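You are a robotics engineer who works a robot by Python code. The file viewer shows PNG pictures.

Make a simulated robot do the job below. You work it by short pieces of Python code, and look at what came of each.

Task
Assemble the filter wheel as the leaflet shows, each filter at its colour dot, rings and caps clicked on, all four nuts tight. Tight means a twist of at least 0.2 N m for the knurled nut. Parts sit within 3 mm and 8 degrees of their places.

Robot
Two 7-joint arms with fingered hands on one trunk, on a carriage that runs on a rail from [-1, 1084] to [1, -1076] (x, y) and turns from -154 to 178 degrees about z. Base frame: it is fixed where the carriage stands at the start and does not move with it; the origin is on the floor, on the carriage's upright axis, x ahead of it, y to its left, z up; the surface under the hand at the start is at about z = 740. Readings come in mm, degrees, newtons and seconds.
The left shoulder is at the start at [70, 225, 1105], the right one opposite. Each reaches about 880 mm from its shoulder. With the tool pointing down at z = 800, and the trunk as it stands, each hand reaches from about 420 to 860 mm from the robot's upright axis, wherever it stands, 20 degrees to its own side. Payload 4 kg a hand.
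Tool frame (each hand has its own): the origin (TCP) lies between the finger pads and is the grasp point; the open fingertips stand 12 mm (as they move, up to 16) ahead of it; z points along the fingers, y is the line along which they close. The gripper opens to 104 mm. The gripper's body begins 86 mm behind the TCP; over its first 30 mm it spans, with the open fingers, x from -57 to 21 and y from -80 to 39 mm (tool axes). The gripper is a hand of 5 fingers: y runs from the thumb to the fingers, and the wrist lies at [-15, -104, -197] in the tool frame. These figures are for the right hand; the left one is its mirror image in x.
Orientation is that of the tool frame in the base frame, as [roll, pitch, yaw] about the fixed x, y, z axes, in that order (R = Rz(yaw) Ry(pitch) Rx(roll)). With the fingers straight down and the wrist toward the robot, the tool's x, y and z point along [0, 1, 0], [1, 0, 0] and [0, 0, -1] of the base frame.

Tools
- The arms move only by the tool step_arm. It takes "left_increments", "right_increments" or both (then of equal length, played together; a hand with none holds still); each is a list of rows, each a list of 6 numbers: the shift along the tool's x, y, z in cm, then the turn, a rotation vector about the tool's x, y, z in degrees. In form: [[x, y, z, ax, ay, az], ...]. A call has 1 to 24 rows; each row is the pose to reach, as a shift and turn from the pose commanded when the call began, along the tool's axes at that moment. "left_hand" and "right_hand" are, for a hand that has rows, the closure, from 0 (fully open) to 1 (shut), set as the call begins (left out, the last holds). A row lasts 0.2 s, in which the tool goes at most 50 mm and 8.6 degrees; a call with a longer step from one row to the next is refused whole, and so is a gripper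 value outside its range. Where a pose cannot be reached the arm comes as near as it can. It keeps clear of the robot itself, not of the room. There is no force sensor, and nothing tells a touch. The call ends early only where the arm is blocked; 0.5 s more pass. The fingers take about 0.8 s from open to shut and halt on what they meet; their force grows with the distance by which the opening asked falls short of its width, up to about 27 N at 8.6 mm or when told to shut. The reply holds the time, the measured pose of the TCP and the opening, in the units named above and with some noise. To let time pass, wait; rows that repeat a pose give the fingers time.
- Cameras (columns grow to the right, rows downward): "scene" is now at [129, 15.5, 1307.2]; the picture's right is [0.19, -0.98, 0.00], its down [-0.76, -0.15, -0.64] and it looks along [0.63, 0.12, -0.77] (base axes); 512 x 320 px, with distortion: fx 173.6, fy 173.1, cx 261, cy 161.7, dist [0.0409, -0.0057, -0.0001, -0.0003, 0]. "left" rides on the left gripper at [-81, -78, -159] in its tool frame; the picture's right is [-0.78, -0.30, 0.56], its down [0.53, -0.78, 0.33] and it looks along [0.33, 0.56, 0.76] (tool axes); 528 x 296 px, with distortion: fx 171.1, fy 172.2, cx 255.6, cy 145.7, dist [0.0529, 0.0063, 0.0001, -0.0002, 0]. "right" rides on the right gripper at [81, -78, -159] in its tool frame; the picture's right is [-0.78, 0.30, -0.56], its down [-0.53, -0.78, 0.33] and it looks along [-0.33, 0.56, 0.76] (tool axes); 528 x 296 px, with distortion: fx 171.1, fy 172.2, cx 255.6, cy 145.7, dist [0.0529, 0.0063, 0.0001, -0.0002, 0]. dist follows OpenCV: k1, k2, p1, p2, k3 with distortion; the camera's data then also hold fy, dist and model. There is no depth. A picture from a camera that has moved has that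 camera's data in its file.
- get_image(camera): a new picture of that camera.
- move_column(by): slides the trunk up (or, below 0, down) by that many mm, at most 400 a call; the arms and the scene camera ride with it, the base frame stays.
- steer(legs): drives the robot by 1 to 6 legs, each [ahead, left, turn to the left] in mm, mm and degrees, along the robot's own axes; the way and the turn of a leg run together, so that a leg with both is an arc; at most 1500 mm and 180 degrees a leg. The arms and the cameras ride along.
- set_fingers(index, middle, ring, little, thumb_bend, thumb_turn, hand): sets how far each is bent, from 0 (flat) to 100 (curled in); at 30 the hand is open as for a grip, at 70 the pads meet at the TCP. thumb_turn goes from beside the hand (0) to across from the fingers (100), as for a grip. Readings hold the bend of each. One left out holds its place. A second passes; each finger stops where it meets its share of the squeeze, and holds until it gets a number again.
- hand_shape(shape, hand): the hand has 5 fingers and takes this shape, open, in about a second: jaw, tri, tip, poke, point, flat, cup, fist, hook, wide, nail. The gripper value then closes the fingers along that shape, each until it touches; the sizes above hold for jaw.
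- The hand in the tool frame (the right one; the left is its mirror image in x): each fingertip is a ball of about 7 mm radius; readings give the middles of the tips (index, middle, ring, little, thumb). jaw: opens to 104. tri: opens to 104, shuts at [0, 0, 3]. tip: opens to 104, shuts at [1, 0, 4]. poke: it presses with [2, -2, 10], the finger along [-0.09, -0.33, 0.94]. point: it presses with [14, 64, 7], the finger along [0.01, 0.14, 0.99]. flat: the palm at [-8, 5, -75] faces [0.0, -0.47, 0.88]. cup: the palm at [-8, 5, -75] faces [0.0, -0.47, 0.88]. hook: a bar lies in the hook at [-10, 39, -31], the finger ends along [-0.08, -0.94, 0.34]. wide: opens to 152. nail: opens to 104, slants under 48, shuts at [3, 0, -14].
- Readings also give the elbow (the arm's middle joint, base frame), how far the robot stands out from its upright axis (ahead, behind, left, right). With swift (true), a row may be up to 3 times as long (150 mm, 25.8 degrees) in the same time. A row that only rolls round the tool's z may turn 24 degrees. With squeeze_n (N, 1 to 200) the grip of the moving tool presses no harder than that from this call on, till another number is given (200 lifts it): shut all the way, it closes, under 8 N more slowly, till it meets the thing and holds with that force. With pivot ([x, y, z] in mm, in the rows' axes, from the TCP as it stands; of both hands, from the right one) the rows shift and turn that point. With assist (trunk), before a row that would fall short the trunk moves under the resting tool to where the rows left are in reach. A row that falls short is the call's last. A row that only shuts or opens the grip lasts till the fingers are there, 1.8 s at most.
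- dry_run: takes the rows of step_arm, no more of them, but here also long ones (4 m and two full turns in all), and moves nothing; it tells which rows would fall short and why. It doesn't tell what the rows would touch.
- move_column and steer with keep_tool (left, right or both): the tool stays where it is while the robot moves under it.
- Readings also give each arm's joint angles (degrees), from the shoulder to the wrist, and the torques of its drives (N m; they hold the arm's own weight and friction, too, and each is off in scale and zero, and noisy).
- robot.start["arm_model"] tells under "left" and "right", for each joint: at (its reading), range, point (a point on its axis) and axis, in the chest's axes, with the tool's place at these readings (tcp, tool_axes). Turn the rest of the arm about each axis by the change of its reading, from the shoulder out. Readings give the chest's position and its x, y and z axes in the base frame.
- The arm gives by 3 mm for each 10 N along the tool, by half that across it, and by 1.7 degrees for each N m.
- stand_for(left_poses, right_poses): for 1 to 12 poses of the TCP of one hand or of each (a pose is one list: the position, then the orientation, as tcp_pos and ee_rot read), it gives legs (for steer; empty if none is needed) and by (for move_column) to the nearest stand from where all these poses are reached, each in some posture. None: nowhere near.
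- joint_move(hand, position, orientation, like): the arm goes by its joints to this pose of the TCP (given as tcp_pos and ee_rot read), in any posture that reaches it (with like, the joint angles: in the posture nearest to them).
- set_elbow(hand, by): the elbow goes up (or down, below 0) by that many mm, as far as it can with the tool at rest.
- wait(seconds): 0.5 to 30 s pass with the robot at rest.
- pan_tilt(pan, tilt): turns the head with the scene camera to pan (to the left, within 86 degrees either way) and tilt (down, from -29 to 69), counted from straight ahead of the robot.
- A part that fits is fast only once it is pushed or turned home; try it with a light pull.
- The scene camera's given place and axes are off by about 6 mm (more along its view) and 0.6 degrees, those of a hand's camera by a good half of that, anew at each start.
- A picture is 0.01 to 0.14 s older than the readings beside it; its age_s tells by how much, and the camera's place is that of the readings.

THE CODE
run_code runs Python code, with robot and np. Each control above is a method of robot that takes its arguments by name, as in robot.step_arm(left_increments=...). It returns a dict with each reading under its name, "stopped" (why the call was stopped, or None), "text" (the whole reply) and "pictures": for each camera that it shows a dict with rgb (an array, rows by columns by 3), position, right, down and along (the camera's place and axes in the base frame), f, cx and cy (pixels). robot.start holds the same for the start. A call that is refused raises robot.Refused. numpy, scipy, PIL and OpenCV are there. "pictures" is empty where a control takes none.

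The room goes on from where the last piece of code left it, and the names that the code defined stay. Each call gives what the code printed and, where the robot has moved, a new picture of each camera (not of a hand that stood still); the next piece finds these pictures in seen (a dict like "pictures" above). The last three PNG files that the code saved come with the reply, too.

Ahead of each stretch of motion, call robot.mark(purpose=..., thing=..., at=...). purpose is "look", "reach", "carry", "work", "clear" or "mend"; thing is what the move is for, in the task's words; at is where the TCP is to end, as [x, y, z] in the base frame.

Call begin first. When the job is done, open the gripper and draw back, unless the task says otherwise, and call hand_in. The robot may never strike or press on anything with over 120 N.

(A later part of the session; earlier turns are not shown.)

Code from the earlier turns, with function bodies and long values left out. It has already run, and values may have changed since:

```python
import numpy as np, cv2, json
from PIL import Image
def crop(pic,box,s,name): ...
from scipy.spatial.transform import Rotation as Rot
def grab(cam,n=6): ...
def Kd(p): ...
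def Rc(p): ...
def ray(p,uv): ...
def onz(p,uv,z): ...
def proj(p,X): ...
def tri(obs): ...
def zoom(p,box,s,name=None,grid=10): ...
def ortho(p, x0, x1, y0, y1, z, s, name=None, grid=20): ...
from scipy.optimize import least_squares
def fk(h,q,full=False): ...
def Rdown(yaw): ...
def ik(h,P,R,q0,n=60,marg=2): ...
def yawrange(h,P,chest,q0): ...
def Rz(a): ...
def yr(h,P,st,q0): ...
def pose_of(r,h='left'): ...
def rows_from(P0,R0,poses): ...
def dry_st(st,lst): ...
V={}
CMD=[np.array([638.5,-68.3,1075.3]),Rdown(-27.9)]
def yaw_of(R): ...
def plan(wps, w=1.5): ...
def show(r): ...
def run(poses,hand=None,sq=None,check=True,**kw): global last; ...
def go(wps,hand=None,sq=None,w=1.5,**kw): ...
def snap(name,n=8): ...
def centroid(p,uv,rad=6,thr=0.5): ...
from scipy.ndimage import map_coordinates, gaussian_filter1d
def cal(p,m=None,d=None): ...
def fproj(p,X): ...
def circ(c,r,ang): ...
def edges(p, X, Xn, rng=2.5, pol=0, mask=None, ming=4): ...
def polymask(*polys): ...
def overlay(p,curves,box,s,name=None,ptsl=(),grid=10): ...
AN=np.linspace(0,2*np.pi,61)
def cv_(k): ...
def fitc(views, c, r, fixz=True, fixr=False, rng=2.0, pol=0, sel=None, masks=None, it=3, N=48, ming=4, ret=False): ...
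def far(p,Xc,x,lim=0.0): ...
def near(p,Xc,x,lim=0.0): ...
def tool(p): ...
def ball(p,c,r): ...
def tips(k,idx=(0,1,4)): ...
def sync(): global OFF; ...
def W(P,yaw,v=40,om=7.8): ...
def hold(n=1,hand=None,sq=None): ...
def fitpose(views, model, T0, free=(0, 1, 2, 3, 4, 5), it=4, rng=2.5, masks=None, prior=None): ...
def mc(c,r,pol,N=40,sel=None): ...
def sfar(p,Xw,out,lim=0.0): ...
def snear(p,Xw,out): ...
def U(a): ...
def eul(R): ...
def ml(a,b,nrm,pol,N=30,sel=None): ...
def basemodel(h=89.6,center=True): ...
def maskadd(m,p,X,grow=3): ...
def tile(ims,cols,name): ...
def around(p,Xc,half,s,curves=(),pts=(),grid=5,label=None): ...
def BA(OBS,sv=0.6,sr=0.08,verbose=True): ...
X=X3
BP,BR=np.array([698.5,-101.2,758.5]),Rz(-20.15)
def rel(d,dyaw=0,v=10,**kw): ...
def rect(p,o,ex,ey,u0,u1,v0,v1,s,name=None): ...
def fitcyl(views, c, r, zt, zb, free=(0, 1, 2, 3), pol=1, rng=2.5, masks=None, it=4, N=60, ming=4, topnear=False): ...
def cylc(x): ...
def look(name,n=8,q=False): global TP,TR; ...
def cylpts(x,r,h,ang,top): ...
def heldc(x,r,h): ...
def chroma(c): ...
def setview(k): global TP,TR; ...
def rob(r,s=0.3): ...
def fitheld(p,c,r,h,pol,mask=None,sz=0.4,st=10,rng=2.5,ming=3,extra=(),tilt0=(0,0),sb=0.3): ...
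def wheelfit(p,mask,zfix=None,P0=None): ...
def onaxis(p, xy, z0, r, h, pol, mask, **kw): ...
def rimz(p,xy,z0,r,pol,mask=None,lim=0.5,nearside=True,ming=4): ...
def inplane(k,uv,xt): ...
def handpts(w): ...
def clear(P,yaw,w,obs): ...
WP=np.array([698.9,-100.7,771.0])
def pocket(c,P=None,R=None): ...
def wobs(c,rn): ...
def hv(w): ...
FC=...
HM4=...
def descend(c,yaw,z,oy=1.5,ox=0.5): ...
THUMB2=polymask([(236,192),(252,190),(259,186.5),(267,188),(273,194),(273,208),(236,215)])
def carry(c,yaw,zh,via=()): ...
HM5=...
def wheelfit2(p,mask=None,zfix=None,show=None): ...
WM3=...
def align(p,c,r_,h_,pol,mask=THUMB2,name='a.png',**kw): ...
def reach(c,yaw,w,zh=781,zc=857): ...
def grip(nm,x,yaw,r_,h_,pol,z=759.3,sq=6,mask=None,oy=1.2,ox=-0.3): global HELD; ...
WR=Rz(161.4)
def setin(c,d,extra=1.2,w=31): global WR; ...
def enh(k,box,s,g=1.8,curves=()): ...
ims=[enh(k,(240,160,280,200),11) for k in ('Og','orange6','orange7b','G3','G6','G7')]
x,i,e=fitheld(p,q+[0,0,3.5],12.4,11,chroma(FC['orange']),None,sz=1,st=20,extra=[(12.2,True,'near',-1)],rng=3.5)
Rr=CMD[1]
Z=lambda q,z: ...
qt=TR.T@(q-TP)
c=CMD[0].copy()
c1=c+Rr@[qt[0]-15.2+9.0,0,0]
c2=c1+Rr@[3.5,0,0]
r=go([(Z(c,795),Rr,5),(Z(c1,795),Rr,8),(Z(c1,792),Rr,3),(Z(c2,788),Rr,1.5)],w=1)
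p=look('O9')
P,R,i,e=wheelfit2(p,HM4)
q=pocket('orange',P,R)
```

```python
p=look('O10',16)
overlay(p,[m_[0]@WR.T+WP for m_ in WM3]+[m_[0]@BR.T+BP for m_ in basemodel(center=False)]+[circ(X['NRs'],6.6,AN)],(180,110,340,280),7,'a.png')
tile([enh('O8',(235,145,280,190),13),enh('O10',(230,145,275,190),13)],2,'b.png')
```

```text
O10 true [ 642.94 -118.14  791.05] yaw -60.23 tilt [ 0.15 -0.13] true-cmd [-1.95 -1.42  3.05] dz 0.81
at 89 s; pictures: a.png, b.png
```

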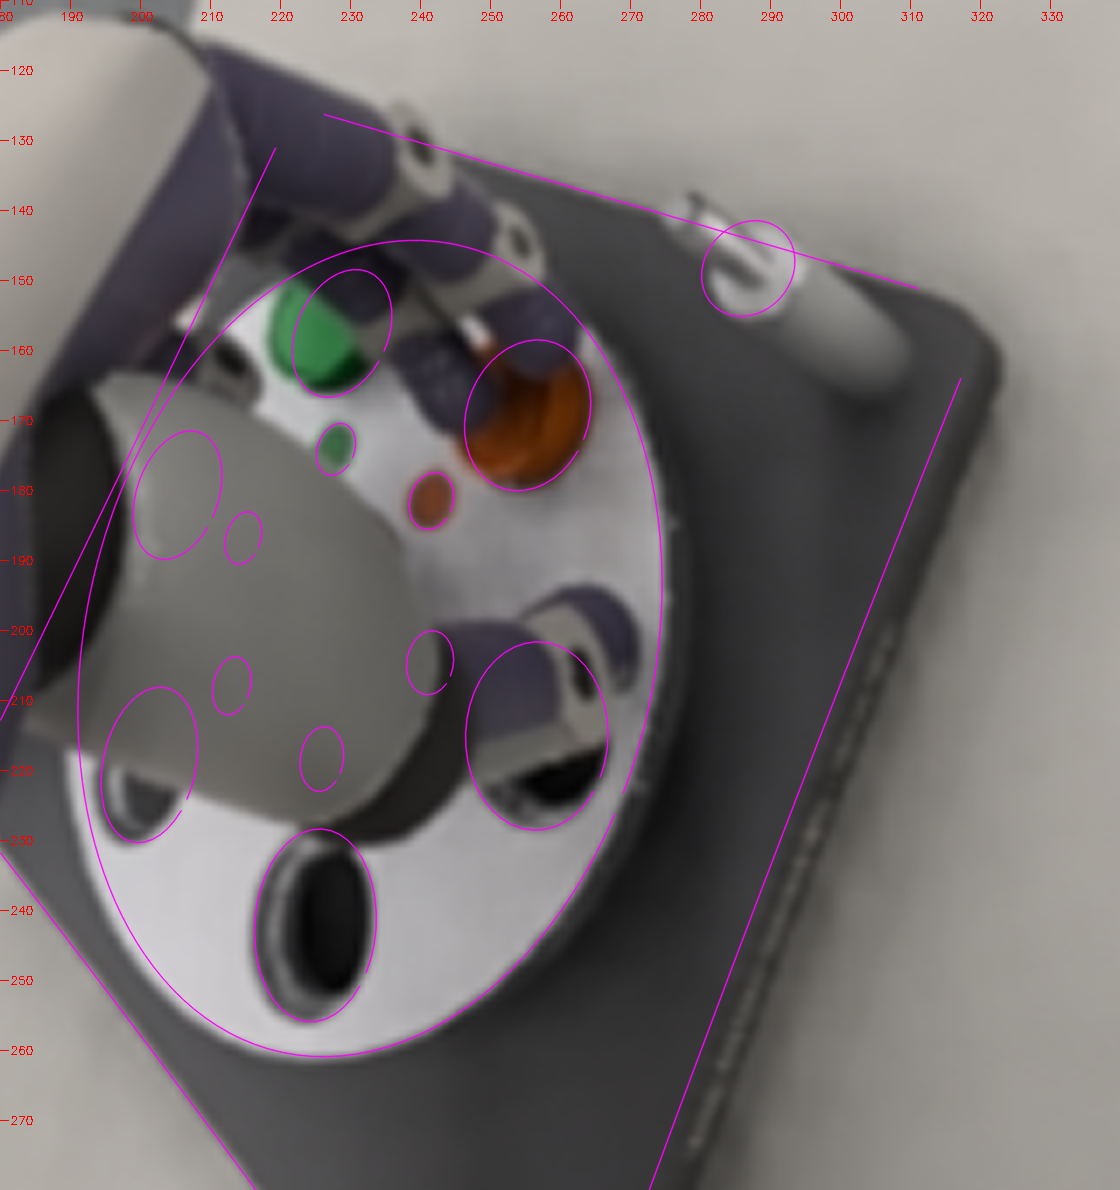

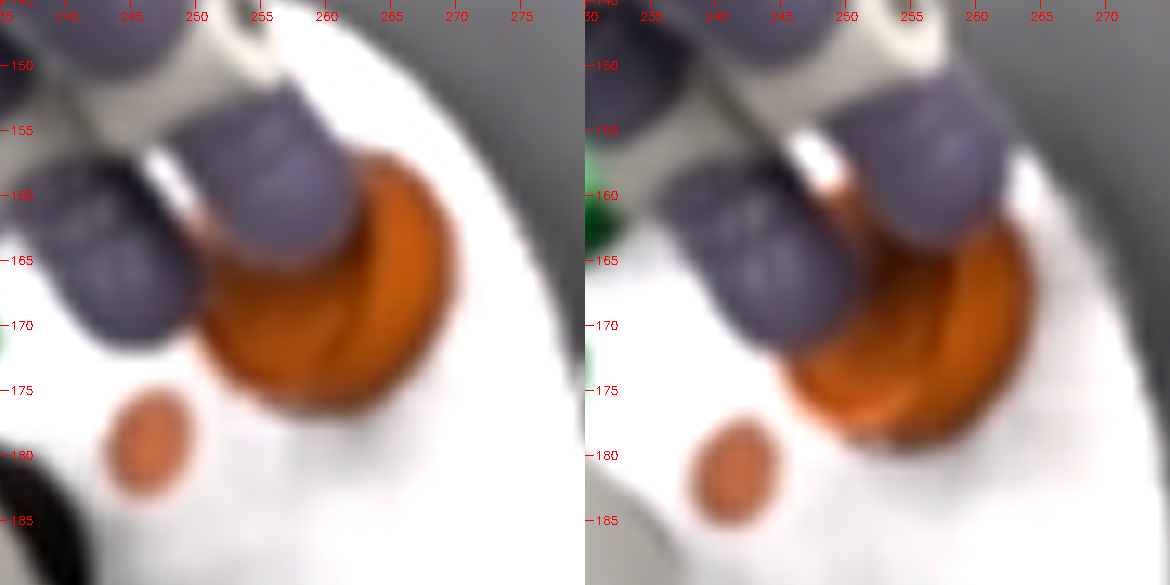

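```python
WR=Rz(160.7)
q=pocket('orange');tg=q-Rr@[-0.6,2.0,0]
c=CMD[0].copy();OFF=np.array([0.3,-0.1,0.2])
r=go([(Z(c+Rr@[-1.5,0,0],798.5),Rr,8),(Z(tg-OFF,798.5),Rr,14),(Z(tg-OFF,783.0),Rr,6)],w=1)
p=look('O11');P,R,i,e=wheelfit2(p);q=pocket('orange',P,R);print(P,eul(R),i)
x,i,e=fitheld(p,q+[0,0,3.3],12.4,11,chroma(FC['orange']),None,sz=1,st=20,extra=[(12.2,True,'near',-1)],rng=3.5,tilt0=(-4,10));print(x,i,x[:3]-q,TR.T@(x[:3]-TP))
overlay(p,heldc(x,12.4,11)+[circ(q,13.2,AN)],(235,155,285,205),16,'a.png',e)
```

```text
t 90.4 tcp [ 660.  -133.   784.7] yaw -59.9 rot [179.9, 0.0, 30.1] cmd [ 658.55 -132.61  783.  ] w 30.9  
O11 true [ 659.47 -133.55  784.56] yaw -59.94 tilt [0.07 0.03] true-cmd [ 0.93 -0.94  1.56] dz 0.34
[ 699.09 -102.26  770.09] [  0.    0.  160.9] (206, 0.175)
[ 660.13 -136.89  773.14  -16.87   25.99   -0.27] (86, 0.15) [ 0.5  -0.46  3.05] [-1.12  3.22 11.42]
at 90 s; pictures: scene, left, a.png
```

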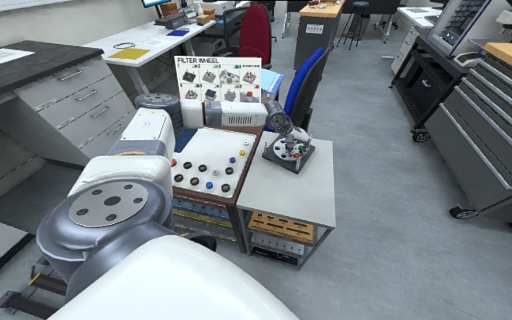

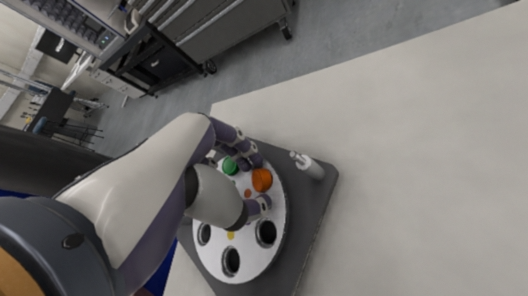

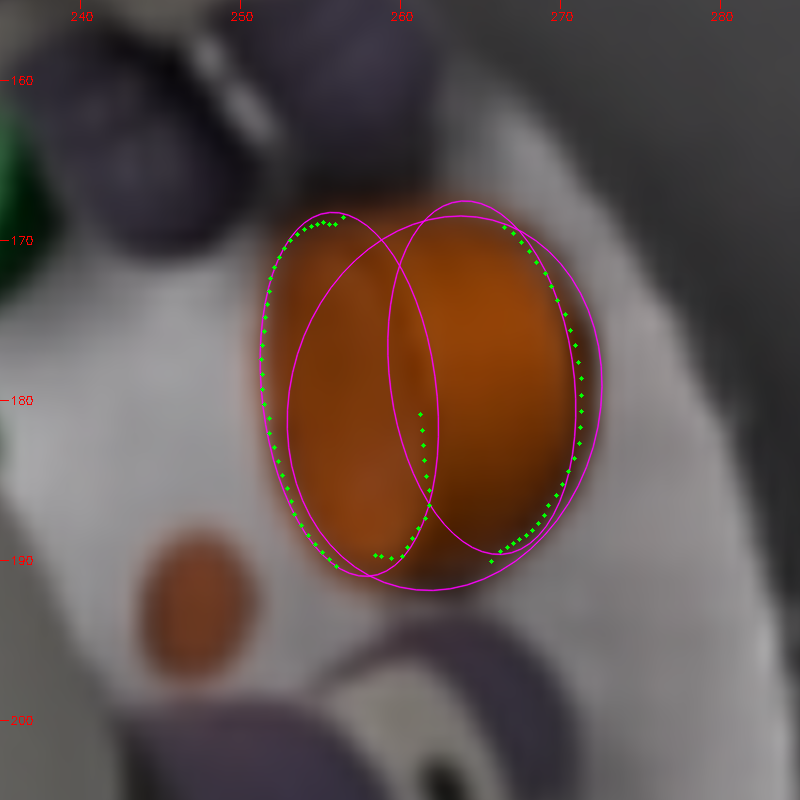

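```python
p=look('O12',16);print(r['left_fingertips'],r['left_bend'],r['left_joint torques'])
tile([enh('O12',(235,150,290,205),12,1.6),enh('orange7b',(235,150,290,205),12,1.6)],2,'a.png')
s=grab('scene',6);zoom(s,(265,130,320,175),18,'b.png')
```

```text
O12 true [ 659.47 -133.55  784.56] yaw -59.94 tilt [0.07 0.03] true-cmd [ 0.93 -0.94  1.56] dz 0.34
[[-8.9, 22.0, 3.6], [8.7, 22.9, 4.6], [25.2, -7.1, -55.2], [36.4, -8.1, -62.0], [0.1, -23.2, 3.2]] [58.0, 57.0, 95.0, 96.0, 58.0, 100.0] [11.51, 2.68, 9.7, 0.81, -0.15, 0.84, 0.15]
at 90 s; pictures: a.png, b.png
```

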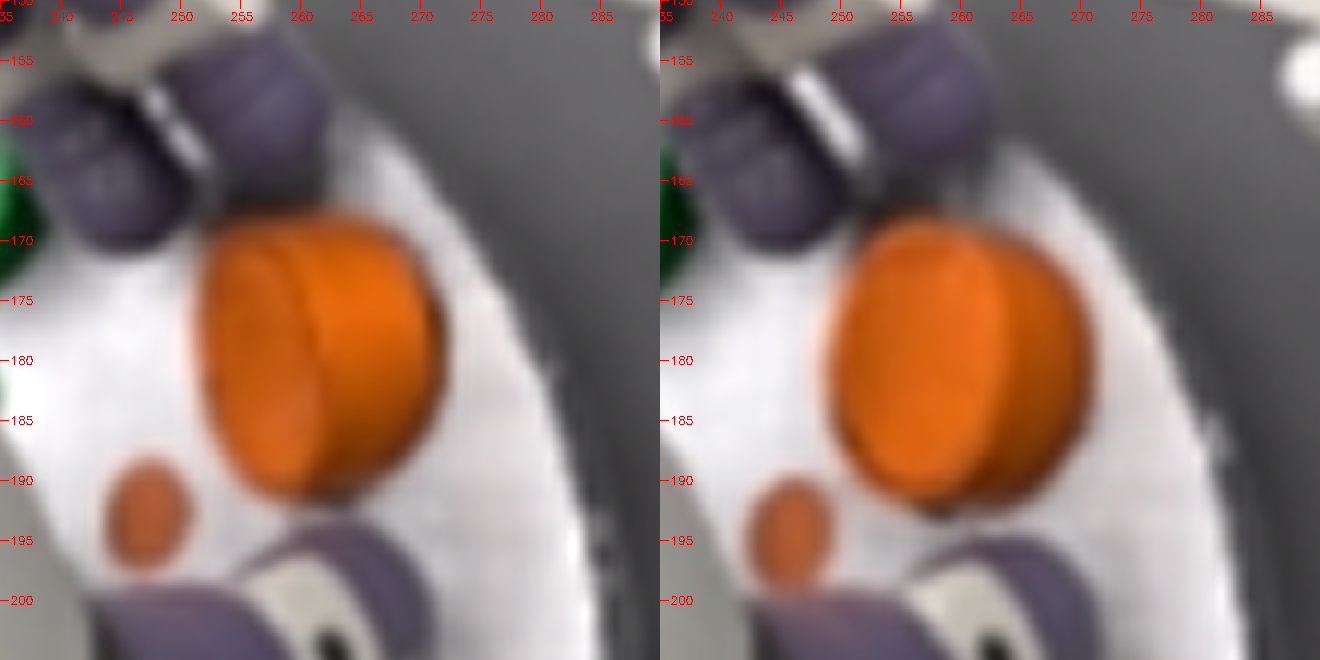

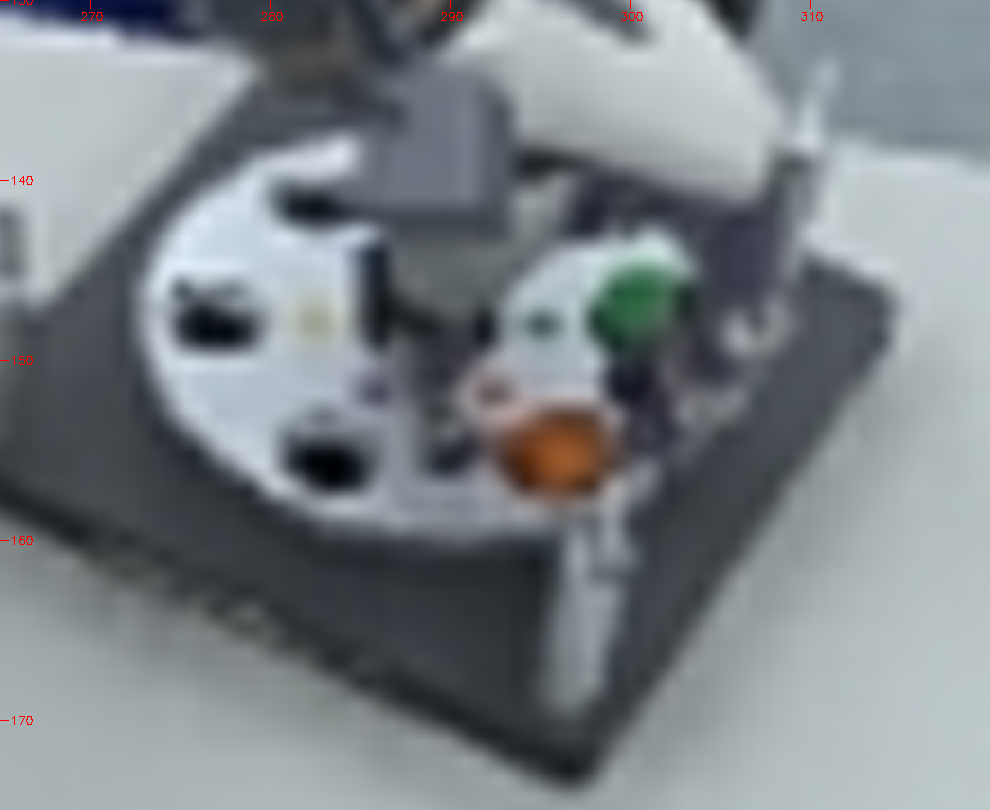

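```python
r=run([(CMD[0]+Rr@[-2.0,1.3,1.2],Rr)]*1,check=False)
r=hold(1,1.0,5);print(r['left_fingertips'])
p=look('O13');im1=enh('O13',(235,150,290,205),12,1.6)
r=rel((0,0,13),0,4);print(r['left_fingertips'])
p=look('O14');tile([im1,enh('O14',(235,150,290,205),12,1.6)],2,'a.png')
```

```text
t 91.0 tcp [ 658.2 -133.9  784.4] yaw -59.9 rot [179.9, -0.1, 30.1] cmd [ 657.46 -134.73  781.8 ] w 31.0  
t 91.8 tcp [ 658.9 -134.4  784.5] yaw -60.0 rot [179.9, -0.1, 30.0] cmd [ 657.46 -134.73  781.8 ] w 15.4  
[[-9.0, 14.8, 4.8], [8.8, 16.7, 5.0], [25.2, -7.1, -55.2], [36.4, -8.1, -62.0], [-0.1, -19.0, 3.9]]
O13 true [ 657.61 -134.    784.29] yaw -60.12 tilt [0.08 0.1 ] true-cmd [0.14 0.73 2.49] dz 0.49
t 93.2 tcp [ 657.6 -134.6  796. ] yaw -60.0 rot [180.0, 0.0, 30.0] cmd [ 657.46 -134.73  794.8 ] w 16.6  
[[-7.6, 12.9, 3.7], [9.0, 15.8, 3.7], [25.2, -5.4, -62.2], [37.1, -6.2, -68.1], [1.5, -16.5, 3.4]]
O14 true [ 656.76 -134.03  795.64] yaw -60.00 tilt [ 0.04 -0.03] true-cmd [-0.7   0.7   0.84] dz 0.85
at 93 s; pictures: scene, left, a.png
```

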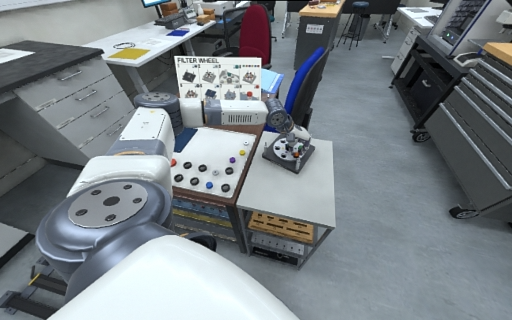

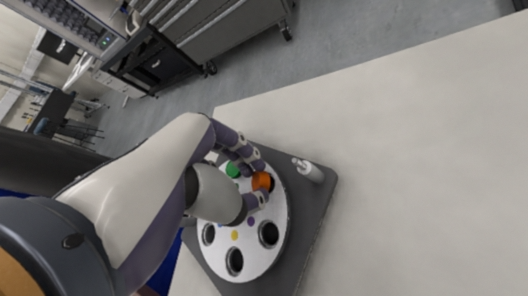

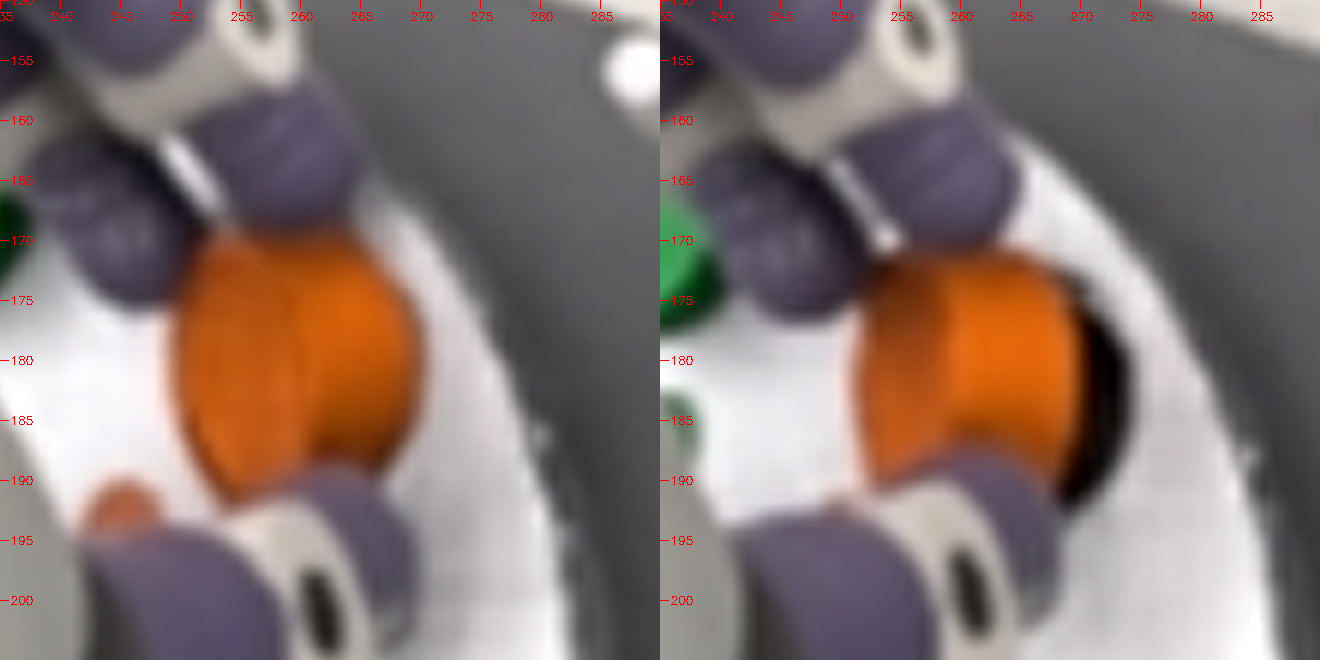

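```python
x,i,e=fitheld(p,TP+TR@[0,1.5,11.5],12.4,11,chroma(FC['orange']),THUMB2,sz=1,st=20,extra=[(12.2,True,'near',1)],rng=3.5,tilt0=(-19,32));print(x,i,TR.T@(x[:3]-TP))
overlay(p,heldc(x,12.4,11),(235,155,285,205),12,'b.png',e)
B_=cylpts(x,12.5,11,AN,False);low=B_[B_[:,2].argmin()];print('low edge',low,low-TP)
land=WP+50*U(190.8);edge_t=land+12.5*U(31)
dd=edge_t-low;print(dd)
c=CMD[0].copy()
r=go([(c+[0,0,4],Rr,5),(c+[dd[0],dd[1],4],Rr,12),(c+[dd[0],dd[1],dd[2]-1.5],Rr,3)],w=1)
r=hold(1,hv(36),200)
p=look('O15');P,R,i,e=wheelfit2(p,HM4,zfix=770.6);print(P,eul(R),i)
enh_=enh('O15',(220,140,300,220),11,1.4,[circ(land+[0,0,11],12.4,AN),circ(land,12.4,AN)]);Image.fromarray(enh_).save('a.png')
```

```text
[ 657.42 -133.41  784.35  -11.97   31.5     0.17] (63, 0.11) [ 0.88 -0.22 11.28]
low edge [ 664.5  -131.38  772.85] [  7.74   2.66 -22.79]
[-4.   27.74 -1.85]
t 95.0 tcp [ 652.6 -108.9  793.7] yaw -60.0 rot [179.9, -0.1, 30.0] cmd [ 653.46 -106.99  791.45] w 15.4  
t 96.4 tcp [ 654.4 -108.1  791.9] yaw -60.0 rot [-179.9, 0.0, 30.0] cmd [ 653.46 -106.99  791.45] w 37.2  
O15 true [ 654.49 -107.87  791.98] yaw -60.05 tilt [-0.05  0.1 ] true-cmd [ 1.03 -0.88  0.53] dz -0.18
[ 700.55 -101.63  770.6 ] [  0.     0.   160.13] (126, 0.132)
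at 96 s; pictures: scene, left, b.png, a.png
```

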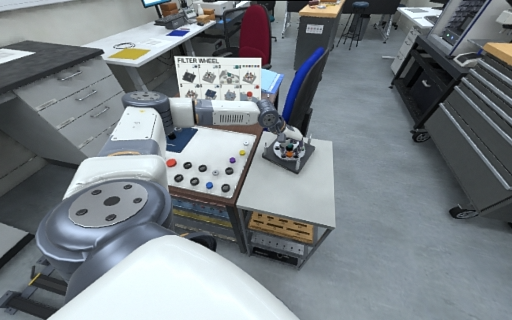

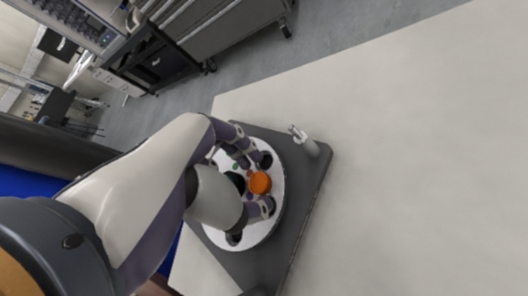

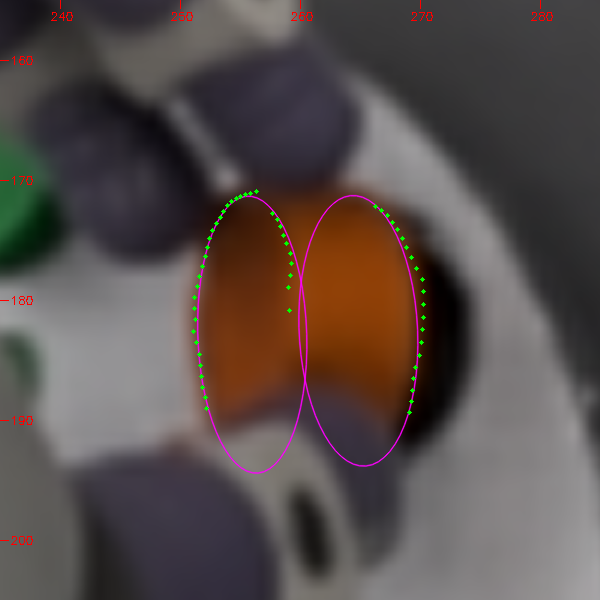

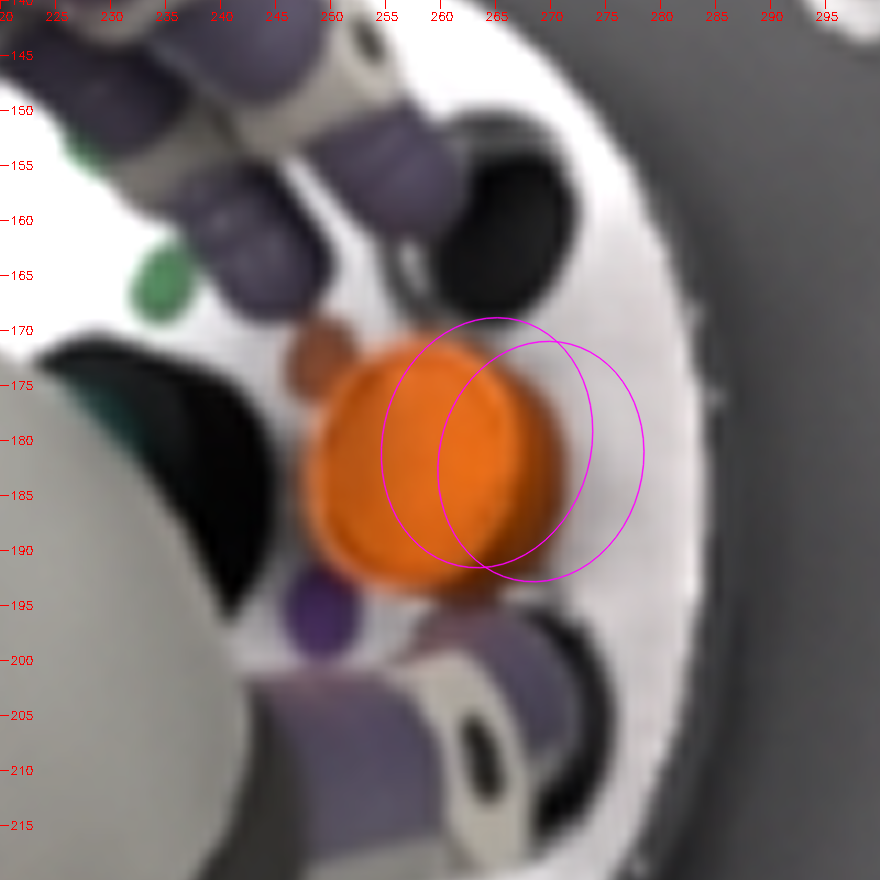

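```python
p=look('O16',12);P,R,i,e=wheelfit2(p,HM4,zfix=770.6);WR=R;print(P,eul(R))
c0=onz(p,(257.5,182),781.6)
x,i,e=fitheld(p,np.r_[c0[:2],776.1],12.4,11,chroma(FC['orange']),None,sz=0.3,st=20,extra=[(12.2,True,'near',-1)],rng=3.5);print(x,i,TR.T@(x[:3]-TP),np.linalg.norm(x[:2]-P[:2]))
overlay(p,heldc(x,12.4,11)+tips('O16'),(225,150,290,215),14,'a.png',e);print(r['left_fingertips'])
```

```text
O16 true [ 654.49 -107.87  791.98] yaw -60.05 tilt [-0.05  0.1 ] true-cmd [ 1.03 -0.88  0.53] dz -0.18
[ 700.57 -101.62  770.6 ] [  0.     0.   160.11]
[ 659.26 -107.24  776.13    1.72   -7.33    0.1 ] (92, 0.16) [ 4.44  1.87 15.85] 41.69667305978444
[[-8.4, 25.9, 3.0], [9.1, 25.6, 4.3], [25.4, -7.4, -55.0], [36.6, -7.8, -61.8], [-0.2, -26.4, 3.1]]
at 96 s; pictures: a.png
```

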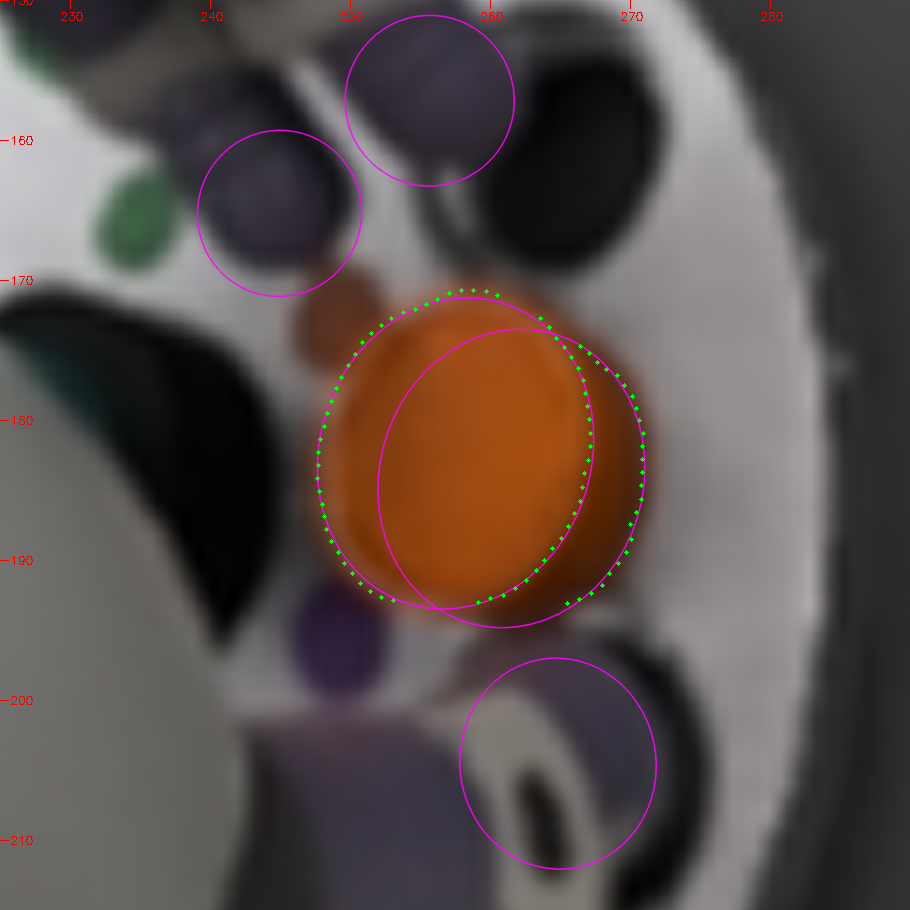

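```python
for k,c in (('O1',(446.4,483.75,750.5)),('Og',(447.9,482.8,750.5))):
    pp=cal(V[k]);xx,i,e=fitheld(pp,c,12.4,11,chroma(FC['orange']),None if k=='O1' else THUMB2,sz=0.3,st=20,extra=[(12.2,True,'near',-1)],rng=2.5);print(k,xx,i)
tile([enh('O1',(250,163,290,203),15,1.3),enh('O16',(240,163,280,203),15,1.4)],2,'a.png')
r0=robot.wait(seconds=0.5);last=r0
p=look('O17',12);x,i,e=fitheld(p,x[:3],12.4,11,chroma(FC['orange']),None,sz=0.3,st=20,extra=[(12.2,True,'near',-1)],rng=3.5);print(x,i,TR.T@(x[:3]-TP))
Image.fromarray(enh('O17',(230,153,290,213),12,1.4,heldc(x,12.4,11))).save('b.png')
```

```text
O1 [446.33 483.81 750.48   0.54  -4.4   -0.24] (92, 0.08)
Og [448.03 482.99 750.5  -10.21   3.07   0.05] (77, 0.18)
O17 true [ 654.41 -107.99  792.08] yaw -60.06 tilt [-0.04  0.1 ] true-cmd [ 0.94 -1.    0.63] dz -0.19
[ 659.2  -107.26  776.16    1.48   -7.23    0.11] (92, 0.17) [ 4.52  1.79 15.92]
at 97 s; pictures: scene, a.png, b.png
```

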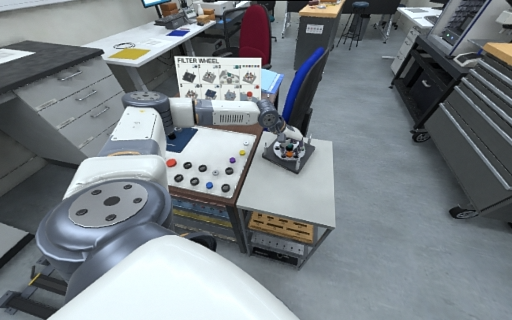

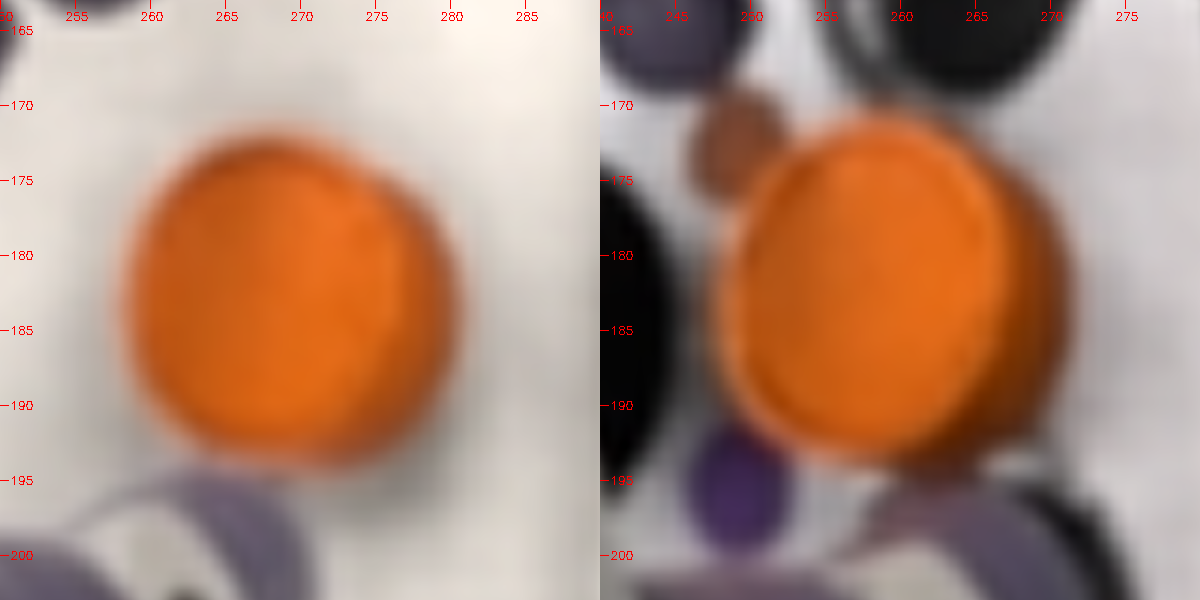

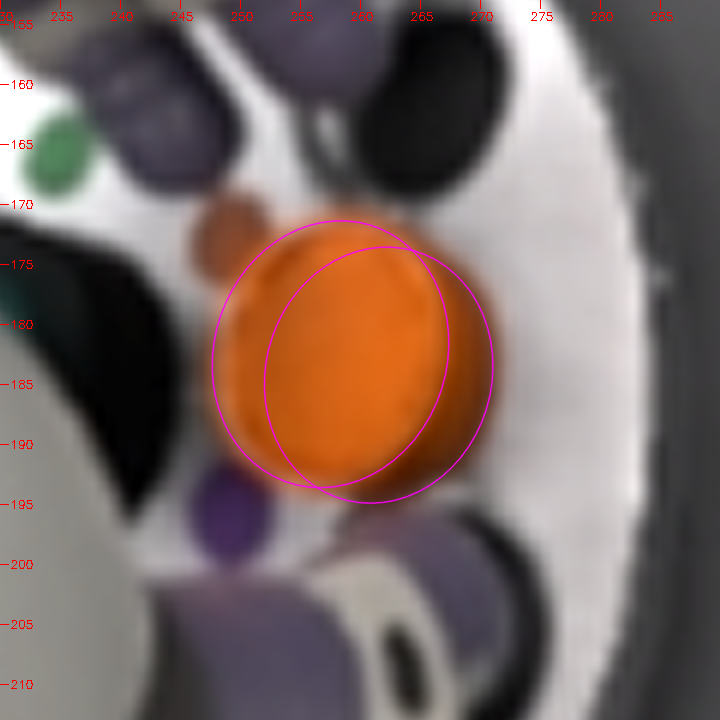

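```python
def fitfree(p,x0,r,h,pol,mask=None,inner=None,sz=0.7,st=30,fix=None,rng=2.5):
    x=np.r_[x0[:5],r,h].astype(float);xs=x.copy();ang=np.linspace(0,2*np.pi,90,endpoint=False)
    for k in range(4):
        Rt=Rot.from_rotvec(np.radians([x[3],x[4],0])).as_matrix();cam=Rt.T@(p['position']-x[:3]);L=np.linalg.norm(cam[:2]);co=-(np.cos(ang)*cam[0]+np.sin(ang)*cam[1])/L;data=[]
        for top,selm,pl in [(True,co>-x[5]/L+0.1,pol),(False,co<-x[5]/L-0.1,pol),(True,co<-0.4,inner)]:
            if pl is None:continue
            e,n,ok=edges(p,cylpts(x,x[5],x[6],ang,top),cylpts(x,x[5]+1,x[6],ang,top),rng if k<2 else 1.25,pl,mask,3);ok&=selm
            if ok.any():data.append((top,e[ok],n[ok],ang[ok]))
        rs=lambda y:np.concatenate([((fproj(p,cylpts(y,y[5],y[6],a,top))-e)*n).sum(1) for top,e,n,a in data])
        x=least_squares(lambda y:np.r_[rob(rs(y)),0.5*(y[2]-xs[2])/sz,0.5*(y[3:5]-xs[3:5])/st],x).x
    return x,round(float(np.median(np.abs(rs(x)))),2),[d[1] for d in data]
ims=[]
for k,x0,mk,st,inn in (('O12',(660.13,-136.89,773.14,-16.87,26),None,30,None),('O14',(657.42,-133.41,784.35,-12,31.5),THUMB2,30,None),('orange7b',(659.9,-135.58,773.76,-5.45,12.4),None,30,-1),('O17',(659.2,-107.26,776.1,0,0),None,0.1,-1),('O1',(446.33,483.81,750.5,0,0),None,0.1,-1),('O4',(658.73,-132.49,783.41,0,0),THUMB2,0.1,-1)):
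    pp=cal(V[k]);xx,i,e=fitfree(pp,x0,12.4,11,chroma(FC['orange']),mk,inn,st=st);print(k,xx,i)
    ims.append(around(pp,xx[:3],17,12,heldc(xx,xx[5],xx[6]),e,label=k))
tile(ims,3,'a.png')
for k,c,cc in (('A','yellow',(643.9,100.5)),('F','yellow',(643.9,100.5)),('F','purple',(590.5,127.8)),('K','yellow',(643.9,100.5)),('K4','purple',(590.5,127.8))):
    print(k,c,fitfree(cal(V[k]),np.r_[cc,750.5,0,0],12.4,11,chroma(FC[c]),None,-1,st=0.1)[:2])
```

```text
O12 [ 659.94 -136.79  773.14  -17.18   27.93   11.11   13.05] 0.17
O14 [ 657.37 -134.13  784.35  -10.56   28.54   11.38   11.82] 0.13
orange7b [ 659.99 -135.59  773.76   -7.07   13.45   12.41   10.02] 0.11
O17 [ 659.34 -107.46  776.1     0.01   -0.01   13.      9.37] 0.13
O1 [446.34 483.75 750.5    0.    -0.01  12.48   9.6 ] 0.11
O4 [ 658.73 -132.76  783.41    0.01    0.     12.57   11.62] 0.14
A yellow (array([644.39, 100.66, 750.5 ,   0.01,   0.  ,  11.79,   8.93]), 0.09)
F yellow (array([643.78, 100.1 , 750.5 ,  -0.01,  -0.  ,  12.45,   9.44]), 0.11)
F purple (array([590.36, 127.31, 750.5 ,  -0.01,   0.  ,  12.71,   9.8 ]), 0.11)
K yellow (array([643.88, 101.23, 750.5 ,   0.01,  -0.01,  12.2 ,   9.08]), 0.09)
K4 purple (array([591.94, 129.04, 750.5 ,   0.  ,  -0.01,  12.97,   5.41]), 0.29)
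at 97 s; pictures: a.png
```

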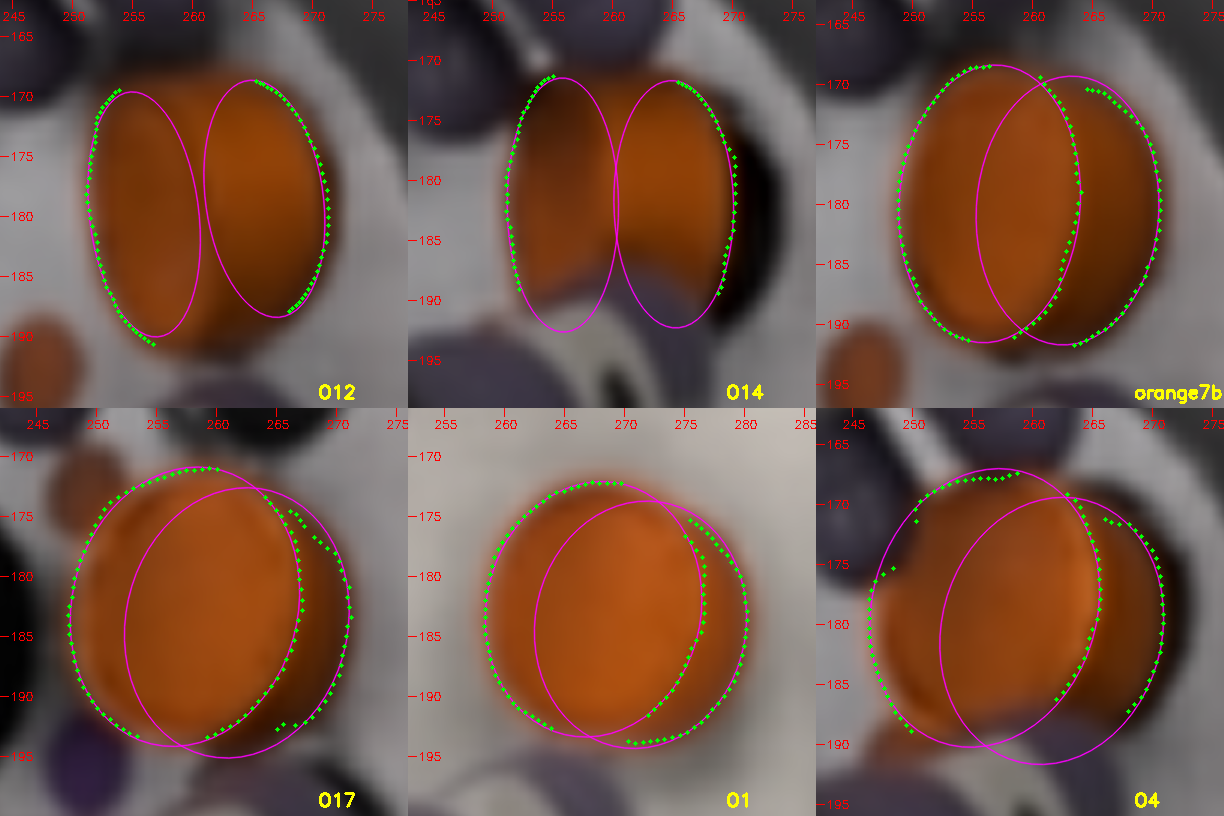

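```python
sync();FH=10.4
p=setview('O17');x,i,e=fitcyl([p],(659.3,-107.3),12.5,770.6+FH,770.6,free=(0,1),pol=chroma(FC['orange']));print(x,i)
tg=np.array([x[0],x[1],0])-Rr@[-0.1,1.8,0]
r=go([W(tg+[0,0,790],-60,5),W(tg+[0,0,786.8],-60,3)],w=1)
r=hold(1,1.0,7);print(r['left_fingertips'])
p=look('O18');sync();P,R,i,e=wheelfit2(p,HM5,zfix=770.6);print(P,eul(R),wheelfit2(p,HM5)[0])
xx,i,e=fitheld(p,np.r_[x[:2],770.6+FH/2],12.5,FH,chroma(FC['orange']),THUMB2,st=1);HELD=TR.T@(xx[:3]-TP);print(xx,i,HELD)
overlay(p,heldc(xx,12.5,FH),(230,150,290,210),11,'b.png',e)
d=pocket('orange',P,R)-xx[:3];c=CMD[0].copy()
r=go([(c+[0,0,4],Rr,4),(c+[d[0],d[1],4],Rr,12),(c+[d[0],d[1],2.5],Rr,3)],w=1)
p=look('O19');d,x=align(p,'orange',12.5,FH,chroma(FC['orange']))
```

```text
[ 659.73 -107.36   12.5   781.    770.6 ] (52, 0.21)
t 98.0 tcp [ 658.5 -105.8  786.9] yaw -59.9 rot [-179.9, 0.0, 30.1] cmd [ 657.97 -104.75  786.17] w 37.2  
t 99.3 tcp [ 658.5 -105.8  787.2] yaw -60.1 rot [-179.8, 0.0, 29.9] cmd [ 657.97 -104.75  786.17] w 17.6  
[[-9.7, 14.8, 5.2], [7.6, 13.2, 3.9], [25.3, -7.3, -56.8], [36.5, -8.4, -63.3], [1.0, -20.1, 3.4]]
O18 true [ 657.63 -104.55  786.54] yaw -60.12 tilt [0.01 0.05] true-cmd [-0.34  0.2   0.38] dz 1.54
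[ 698.97 -100.86  770.6 ] [  0.    0.  160.3] [ 698.69 -100.94  771.2 ]
[ 657.25 -105.4   775.84    0.01   -0.37    0.19] (57, 0.14) [-0.76  0.56 10.7 ]
t 100.9 tcp [ 659.5 -133.3  788.7] yaw -60.0 rot [-179.9, 0.0, 30.0] cmd [ 659.88 -133.97  788.67] w 15.0  
O19 true [ 658.75 -134.23  788.72] yaw -59.95 tilt [0.03 0.01] true-cmd [-1.12 -0.27  0.05] dz -0.04
held [ 658.12 -135.64  778.03    0.15   -2.89    0.04] (57, 0.15) [-1.25  0.9  10.69]
wheel [ 698.35 -101.88  770.85] 160.39 (232, 0.188) pocket-bottom [ 0.21 -0.09 -1.99] [ 0.14 -0.15 -1.84]
at 101 s; pictures: scene, left, b.png, a.png
```

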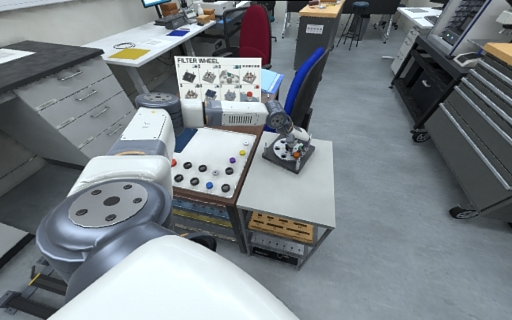

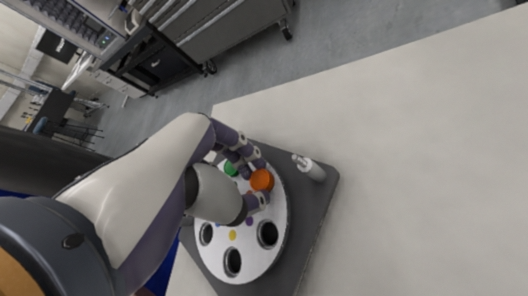

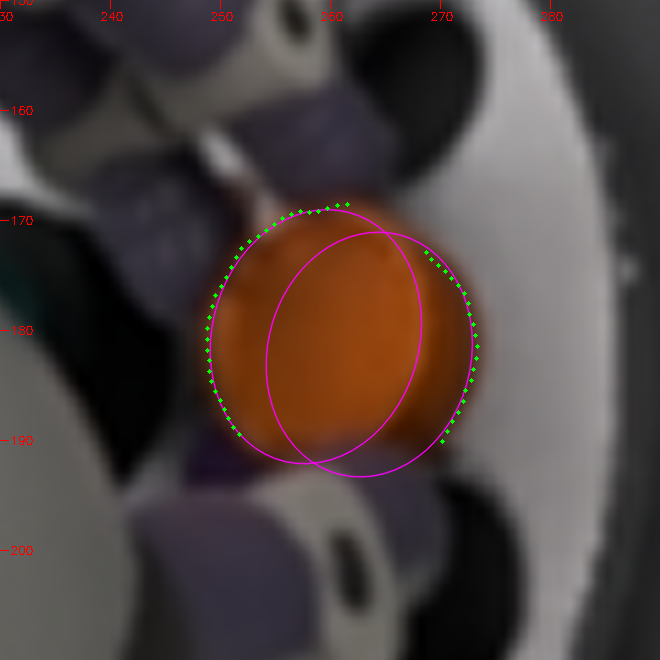

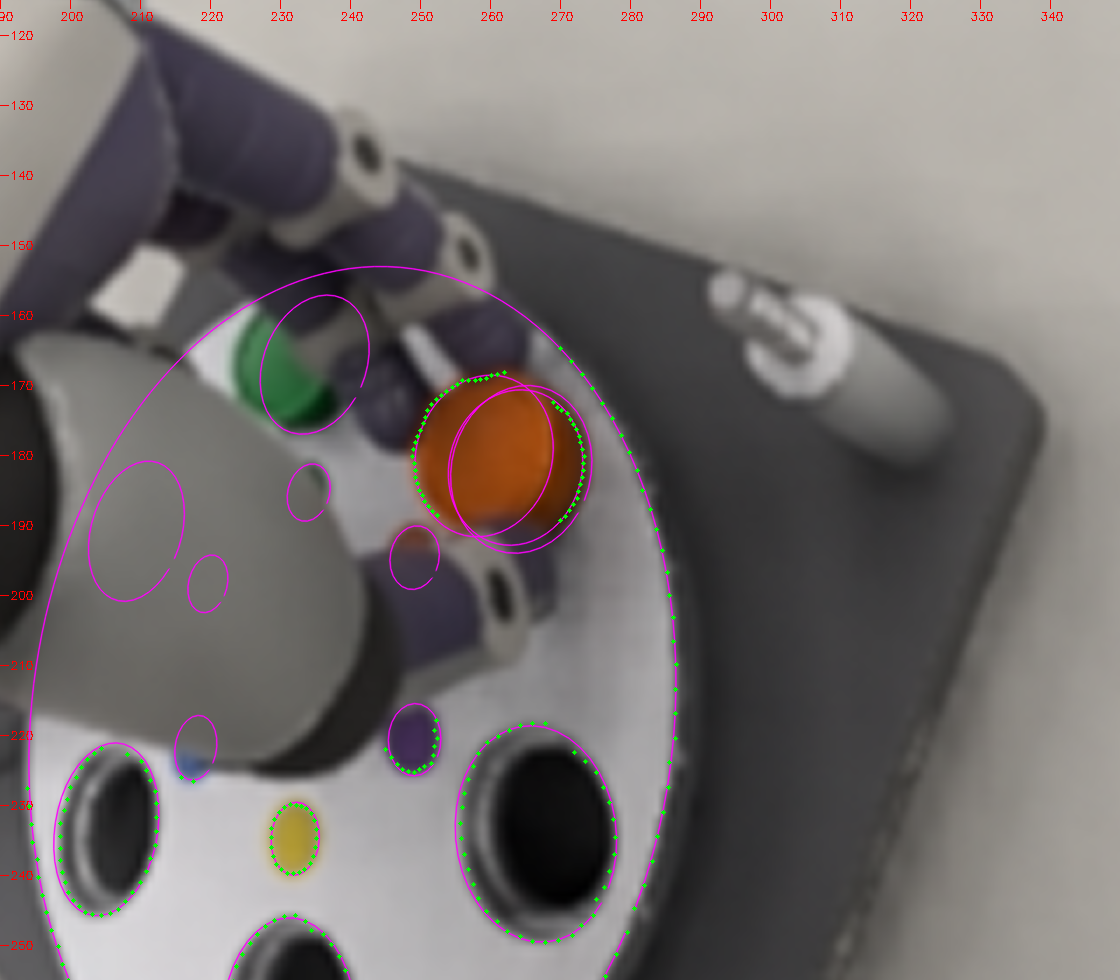

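```python
def topshift(k0,k1,box=(247,166,262,186)):
    # shift of the held part's far top rim between two pictures (px), by chroma
    out=[]
    for k in (k0,k1):
        im=V[k]['rgb'].astype(np.float32);c=im@(-chroma(FC[CUR])).astype(np.float32);out.append(c)
    x0,y0,x1,y1=box;yy,xx=np.mgrid[y0:y1,x0:x1].astype(float);a=out[0][y0:y1,x0:x1]
    s=least_squares(lambda y:((map_coordinates(out[1],[yy+y[1],xx+y[0]],order=3)*y[2]-a)/a.max()).ravel(),[0,0,1.])
    return s.x[:2]
CUR='orange'
r=rel((0.2,-0.1,-4.8),0,1.8)
p=look('O20');d,x=align(p,'orange',12.5,FH,chroma(FC['orange']));print('shift in hand px',topshift('O19','O20'))
tile([enh('O19',(240,160,282,202),14,1.5),enh('O20',(240,160,282,202),14,1.5)],2,'b.png')
```

```text
t 101.9 tcp [ 662.1 -134.1  783.9] yaw -60.0 rot [180.0, 0.0, 30.0] cmd [ 660.08 -134.07  783.87] w 14.9  
O20 true [ 661.23 -133.66  784.34] yaw -59.91 tilt [0.05 0.04] true-cmd [1.15 0.41 0.48] dz -1.03
held [ 661.21 -135.25  773.62    1.48   -1.32   -0.16] (58, 0.14) [-0.82  1.37 10.72]
wheel [ 699.96 -101.01  770.  ] 160.57 (236, 0.211) pocket-bottom [-1.02  0.15  1.58] [-1.67 -0.22  2.58]
shift in hand px [-0.01  0.11]
at 102 s; pictures: scene, left, a.png, b.png
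```

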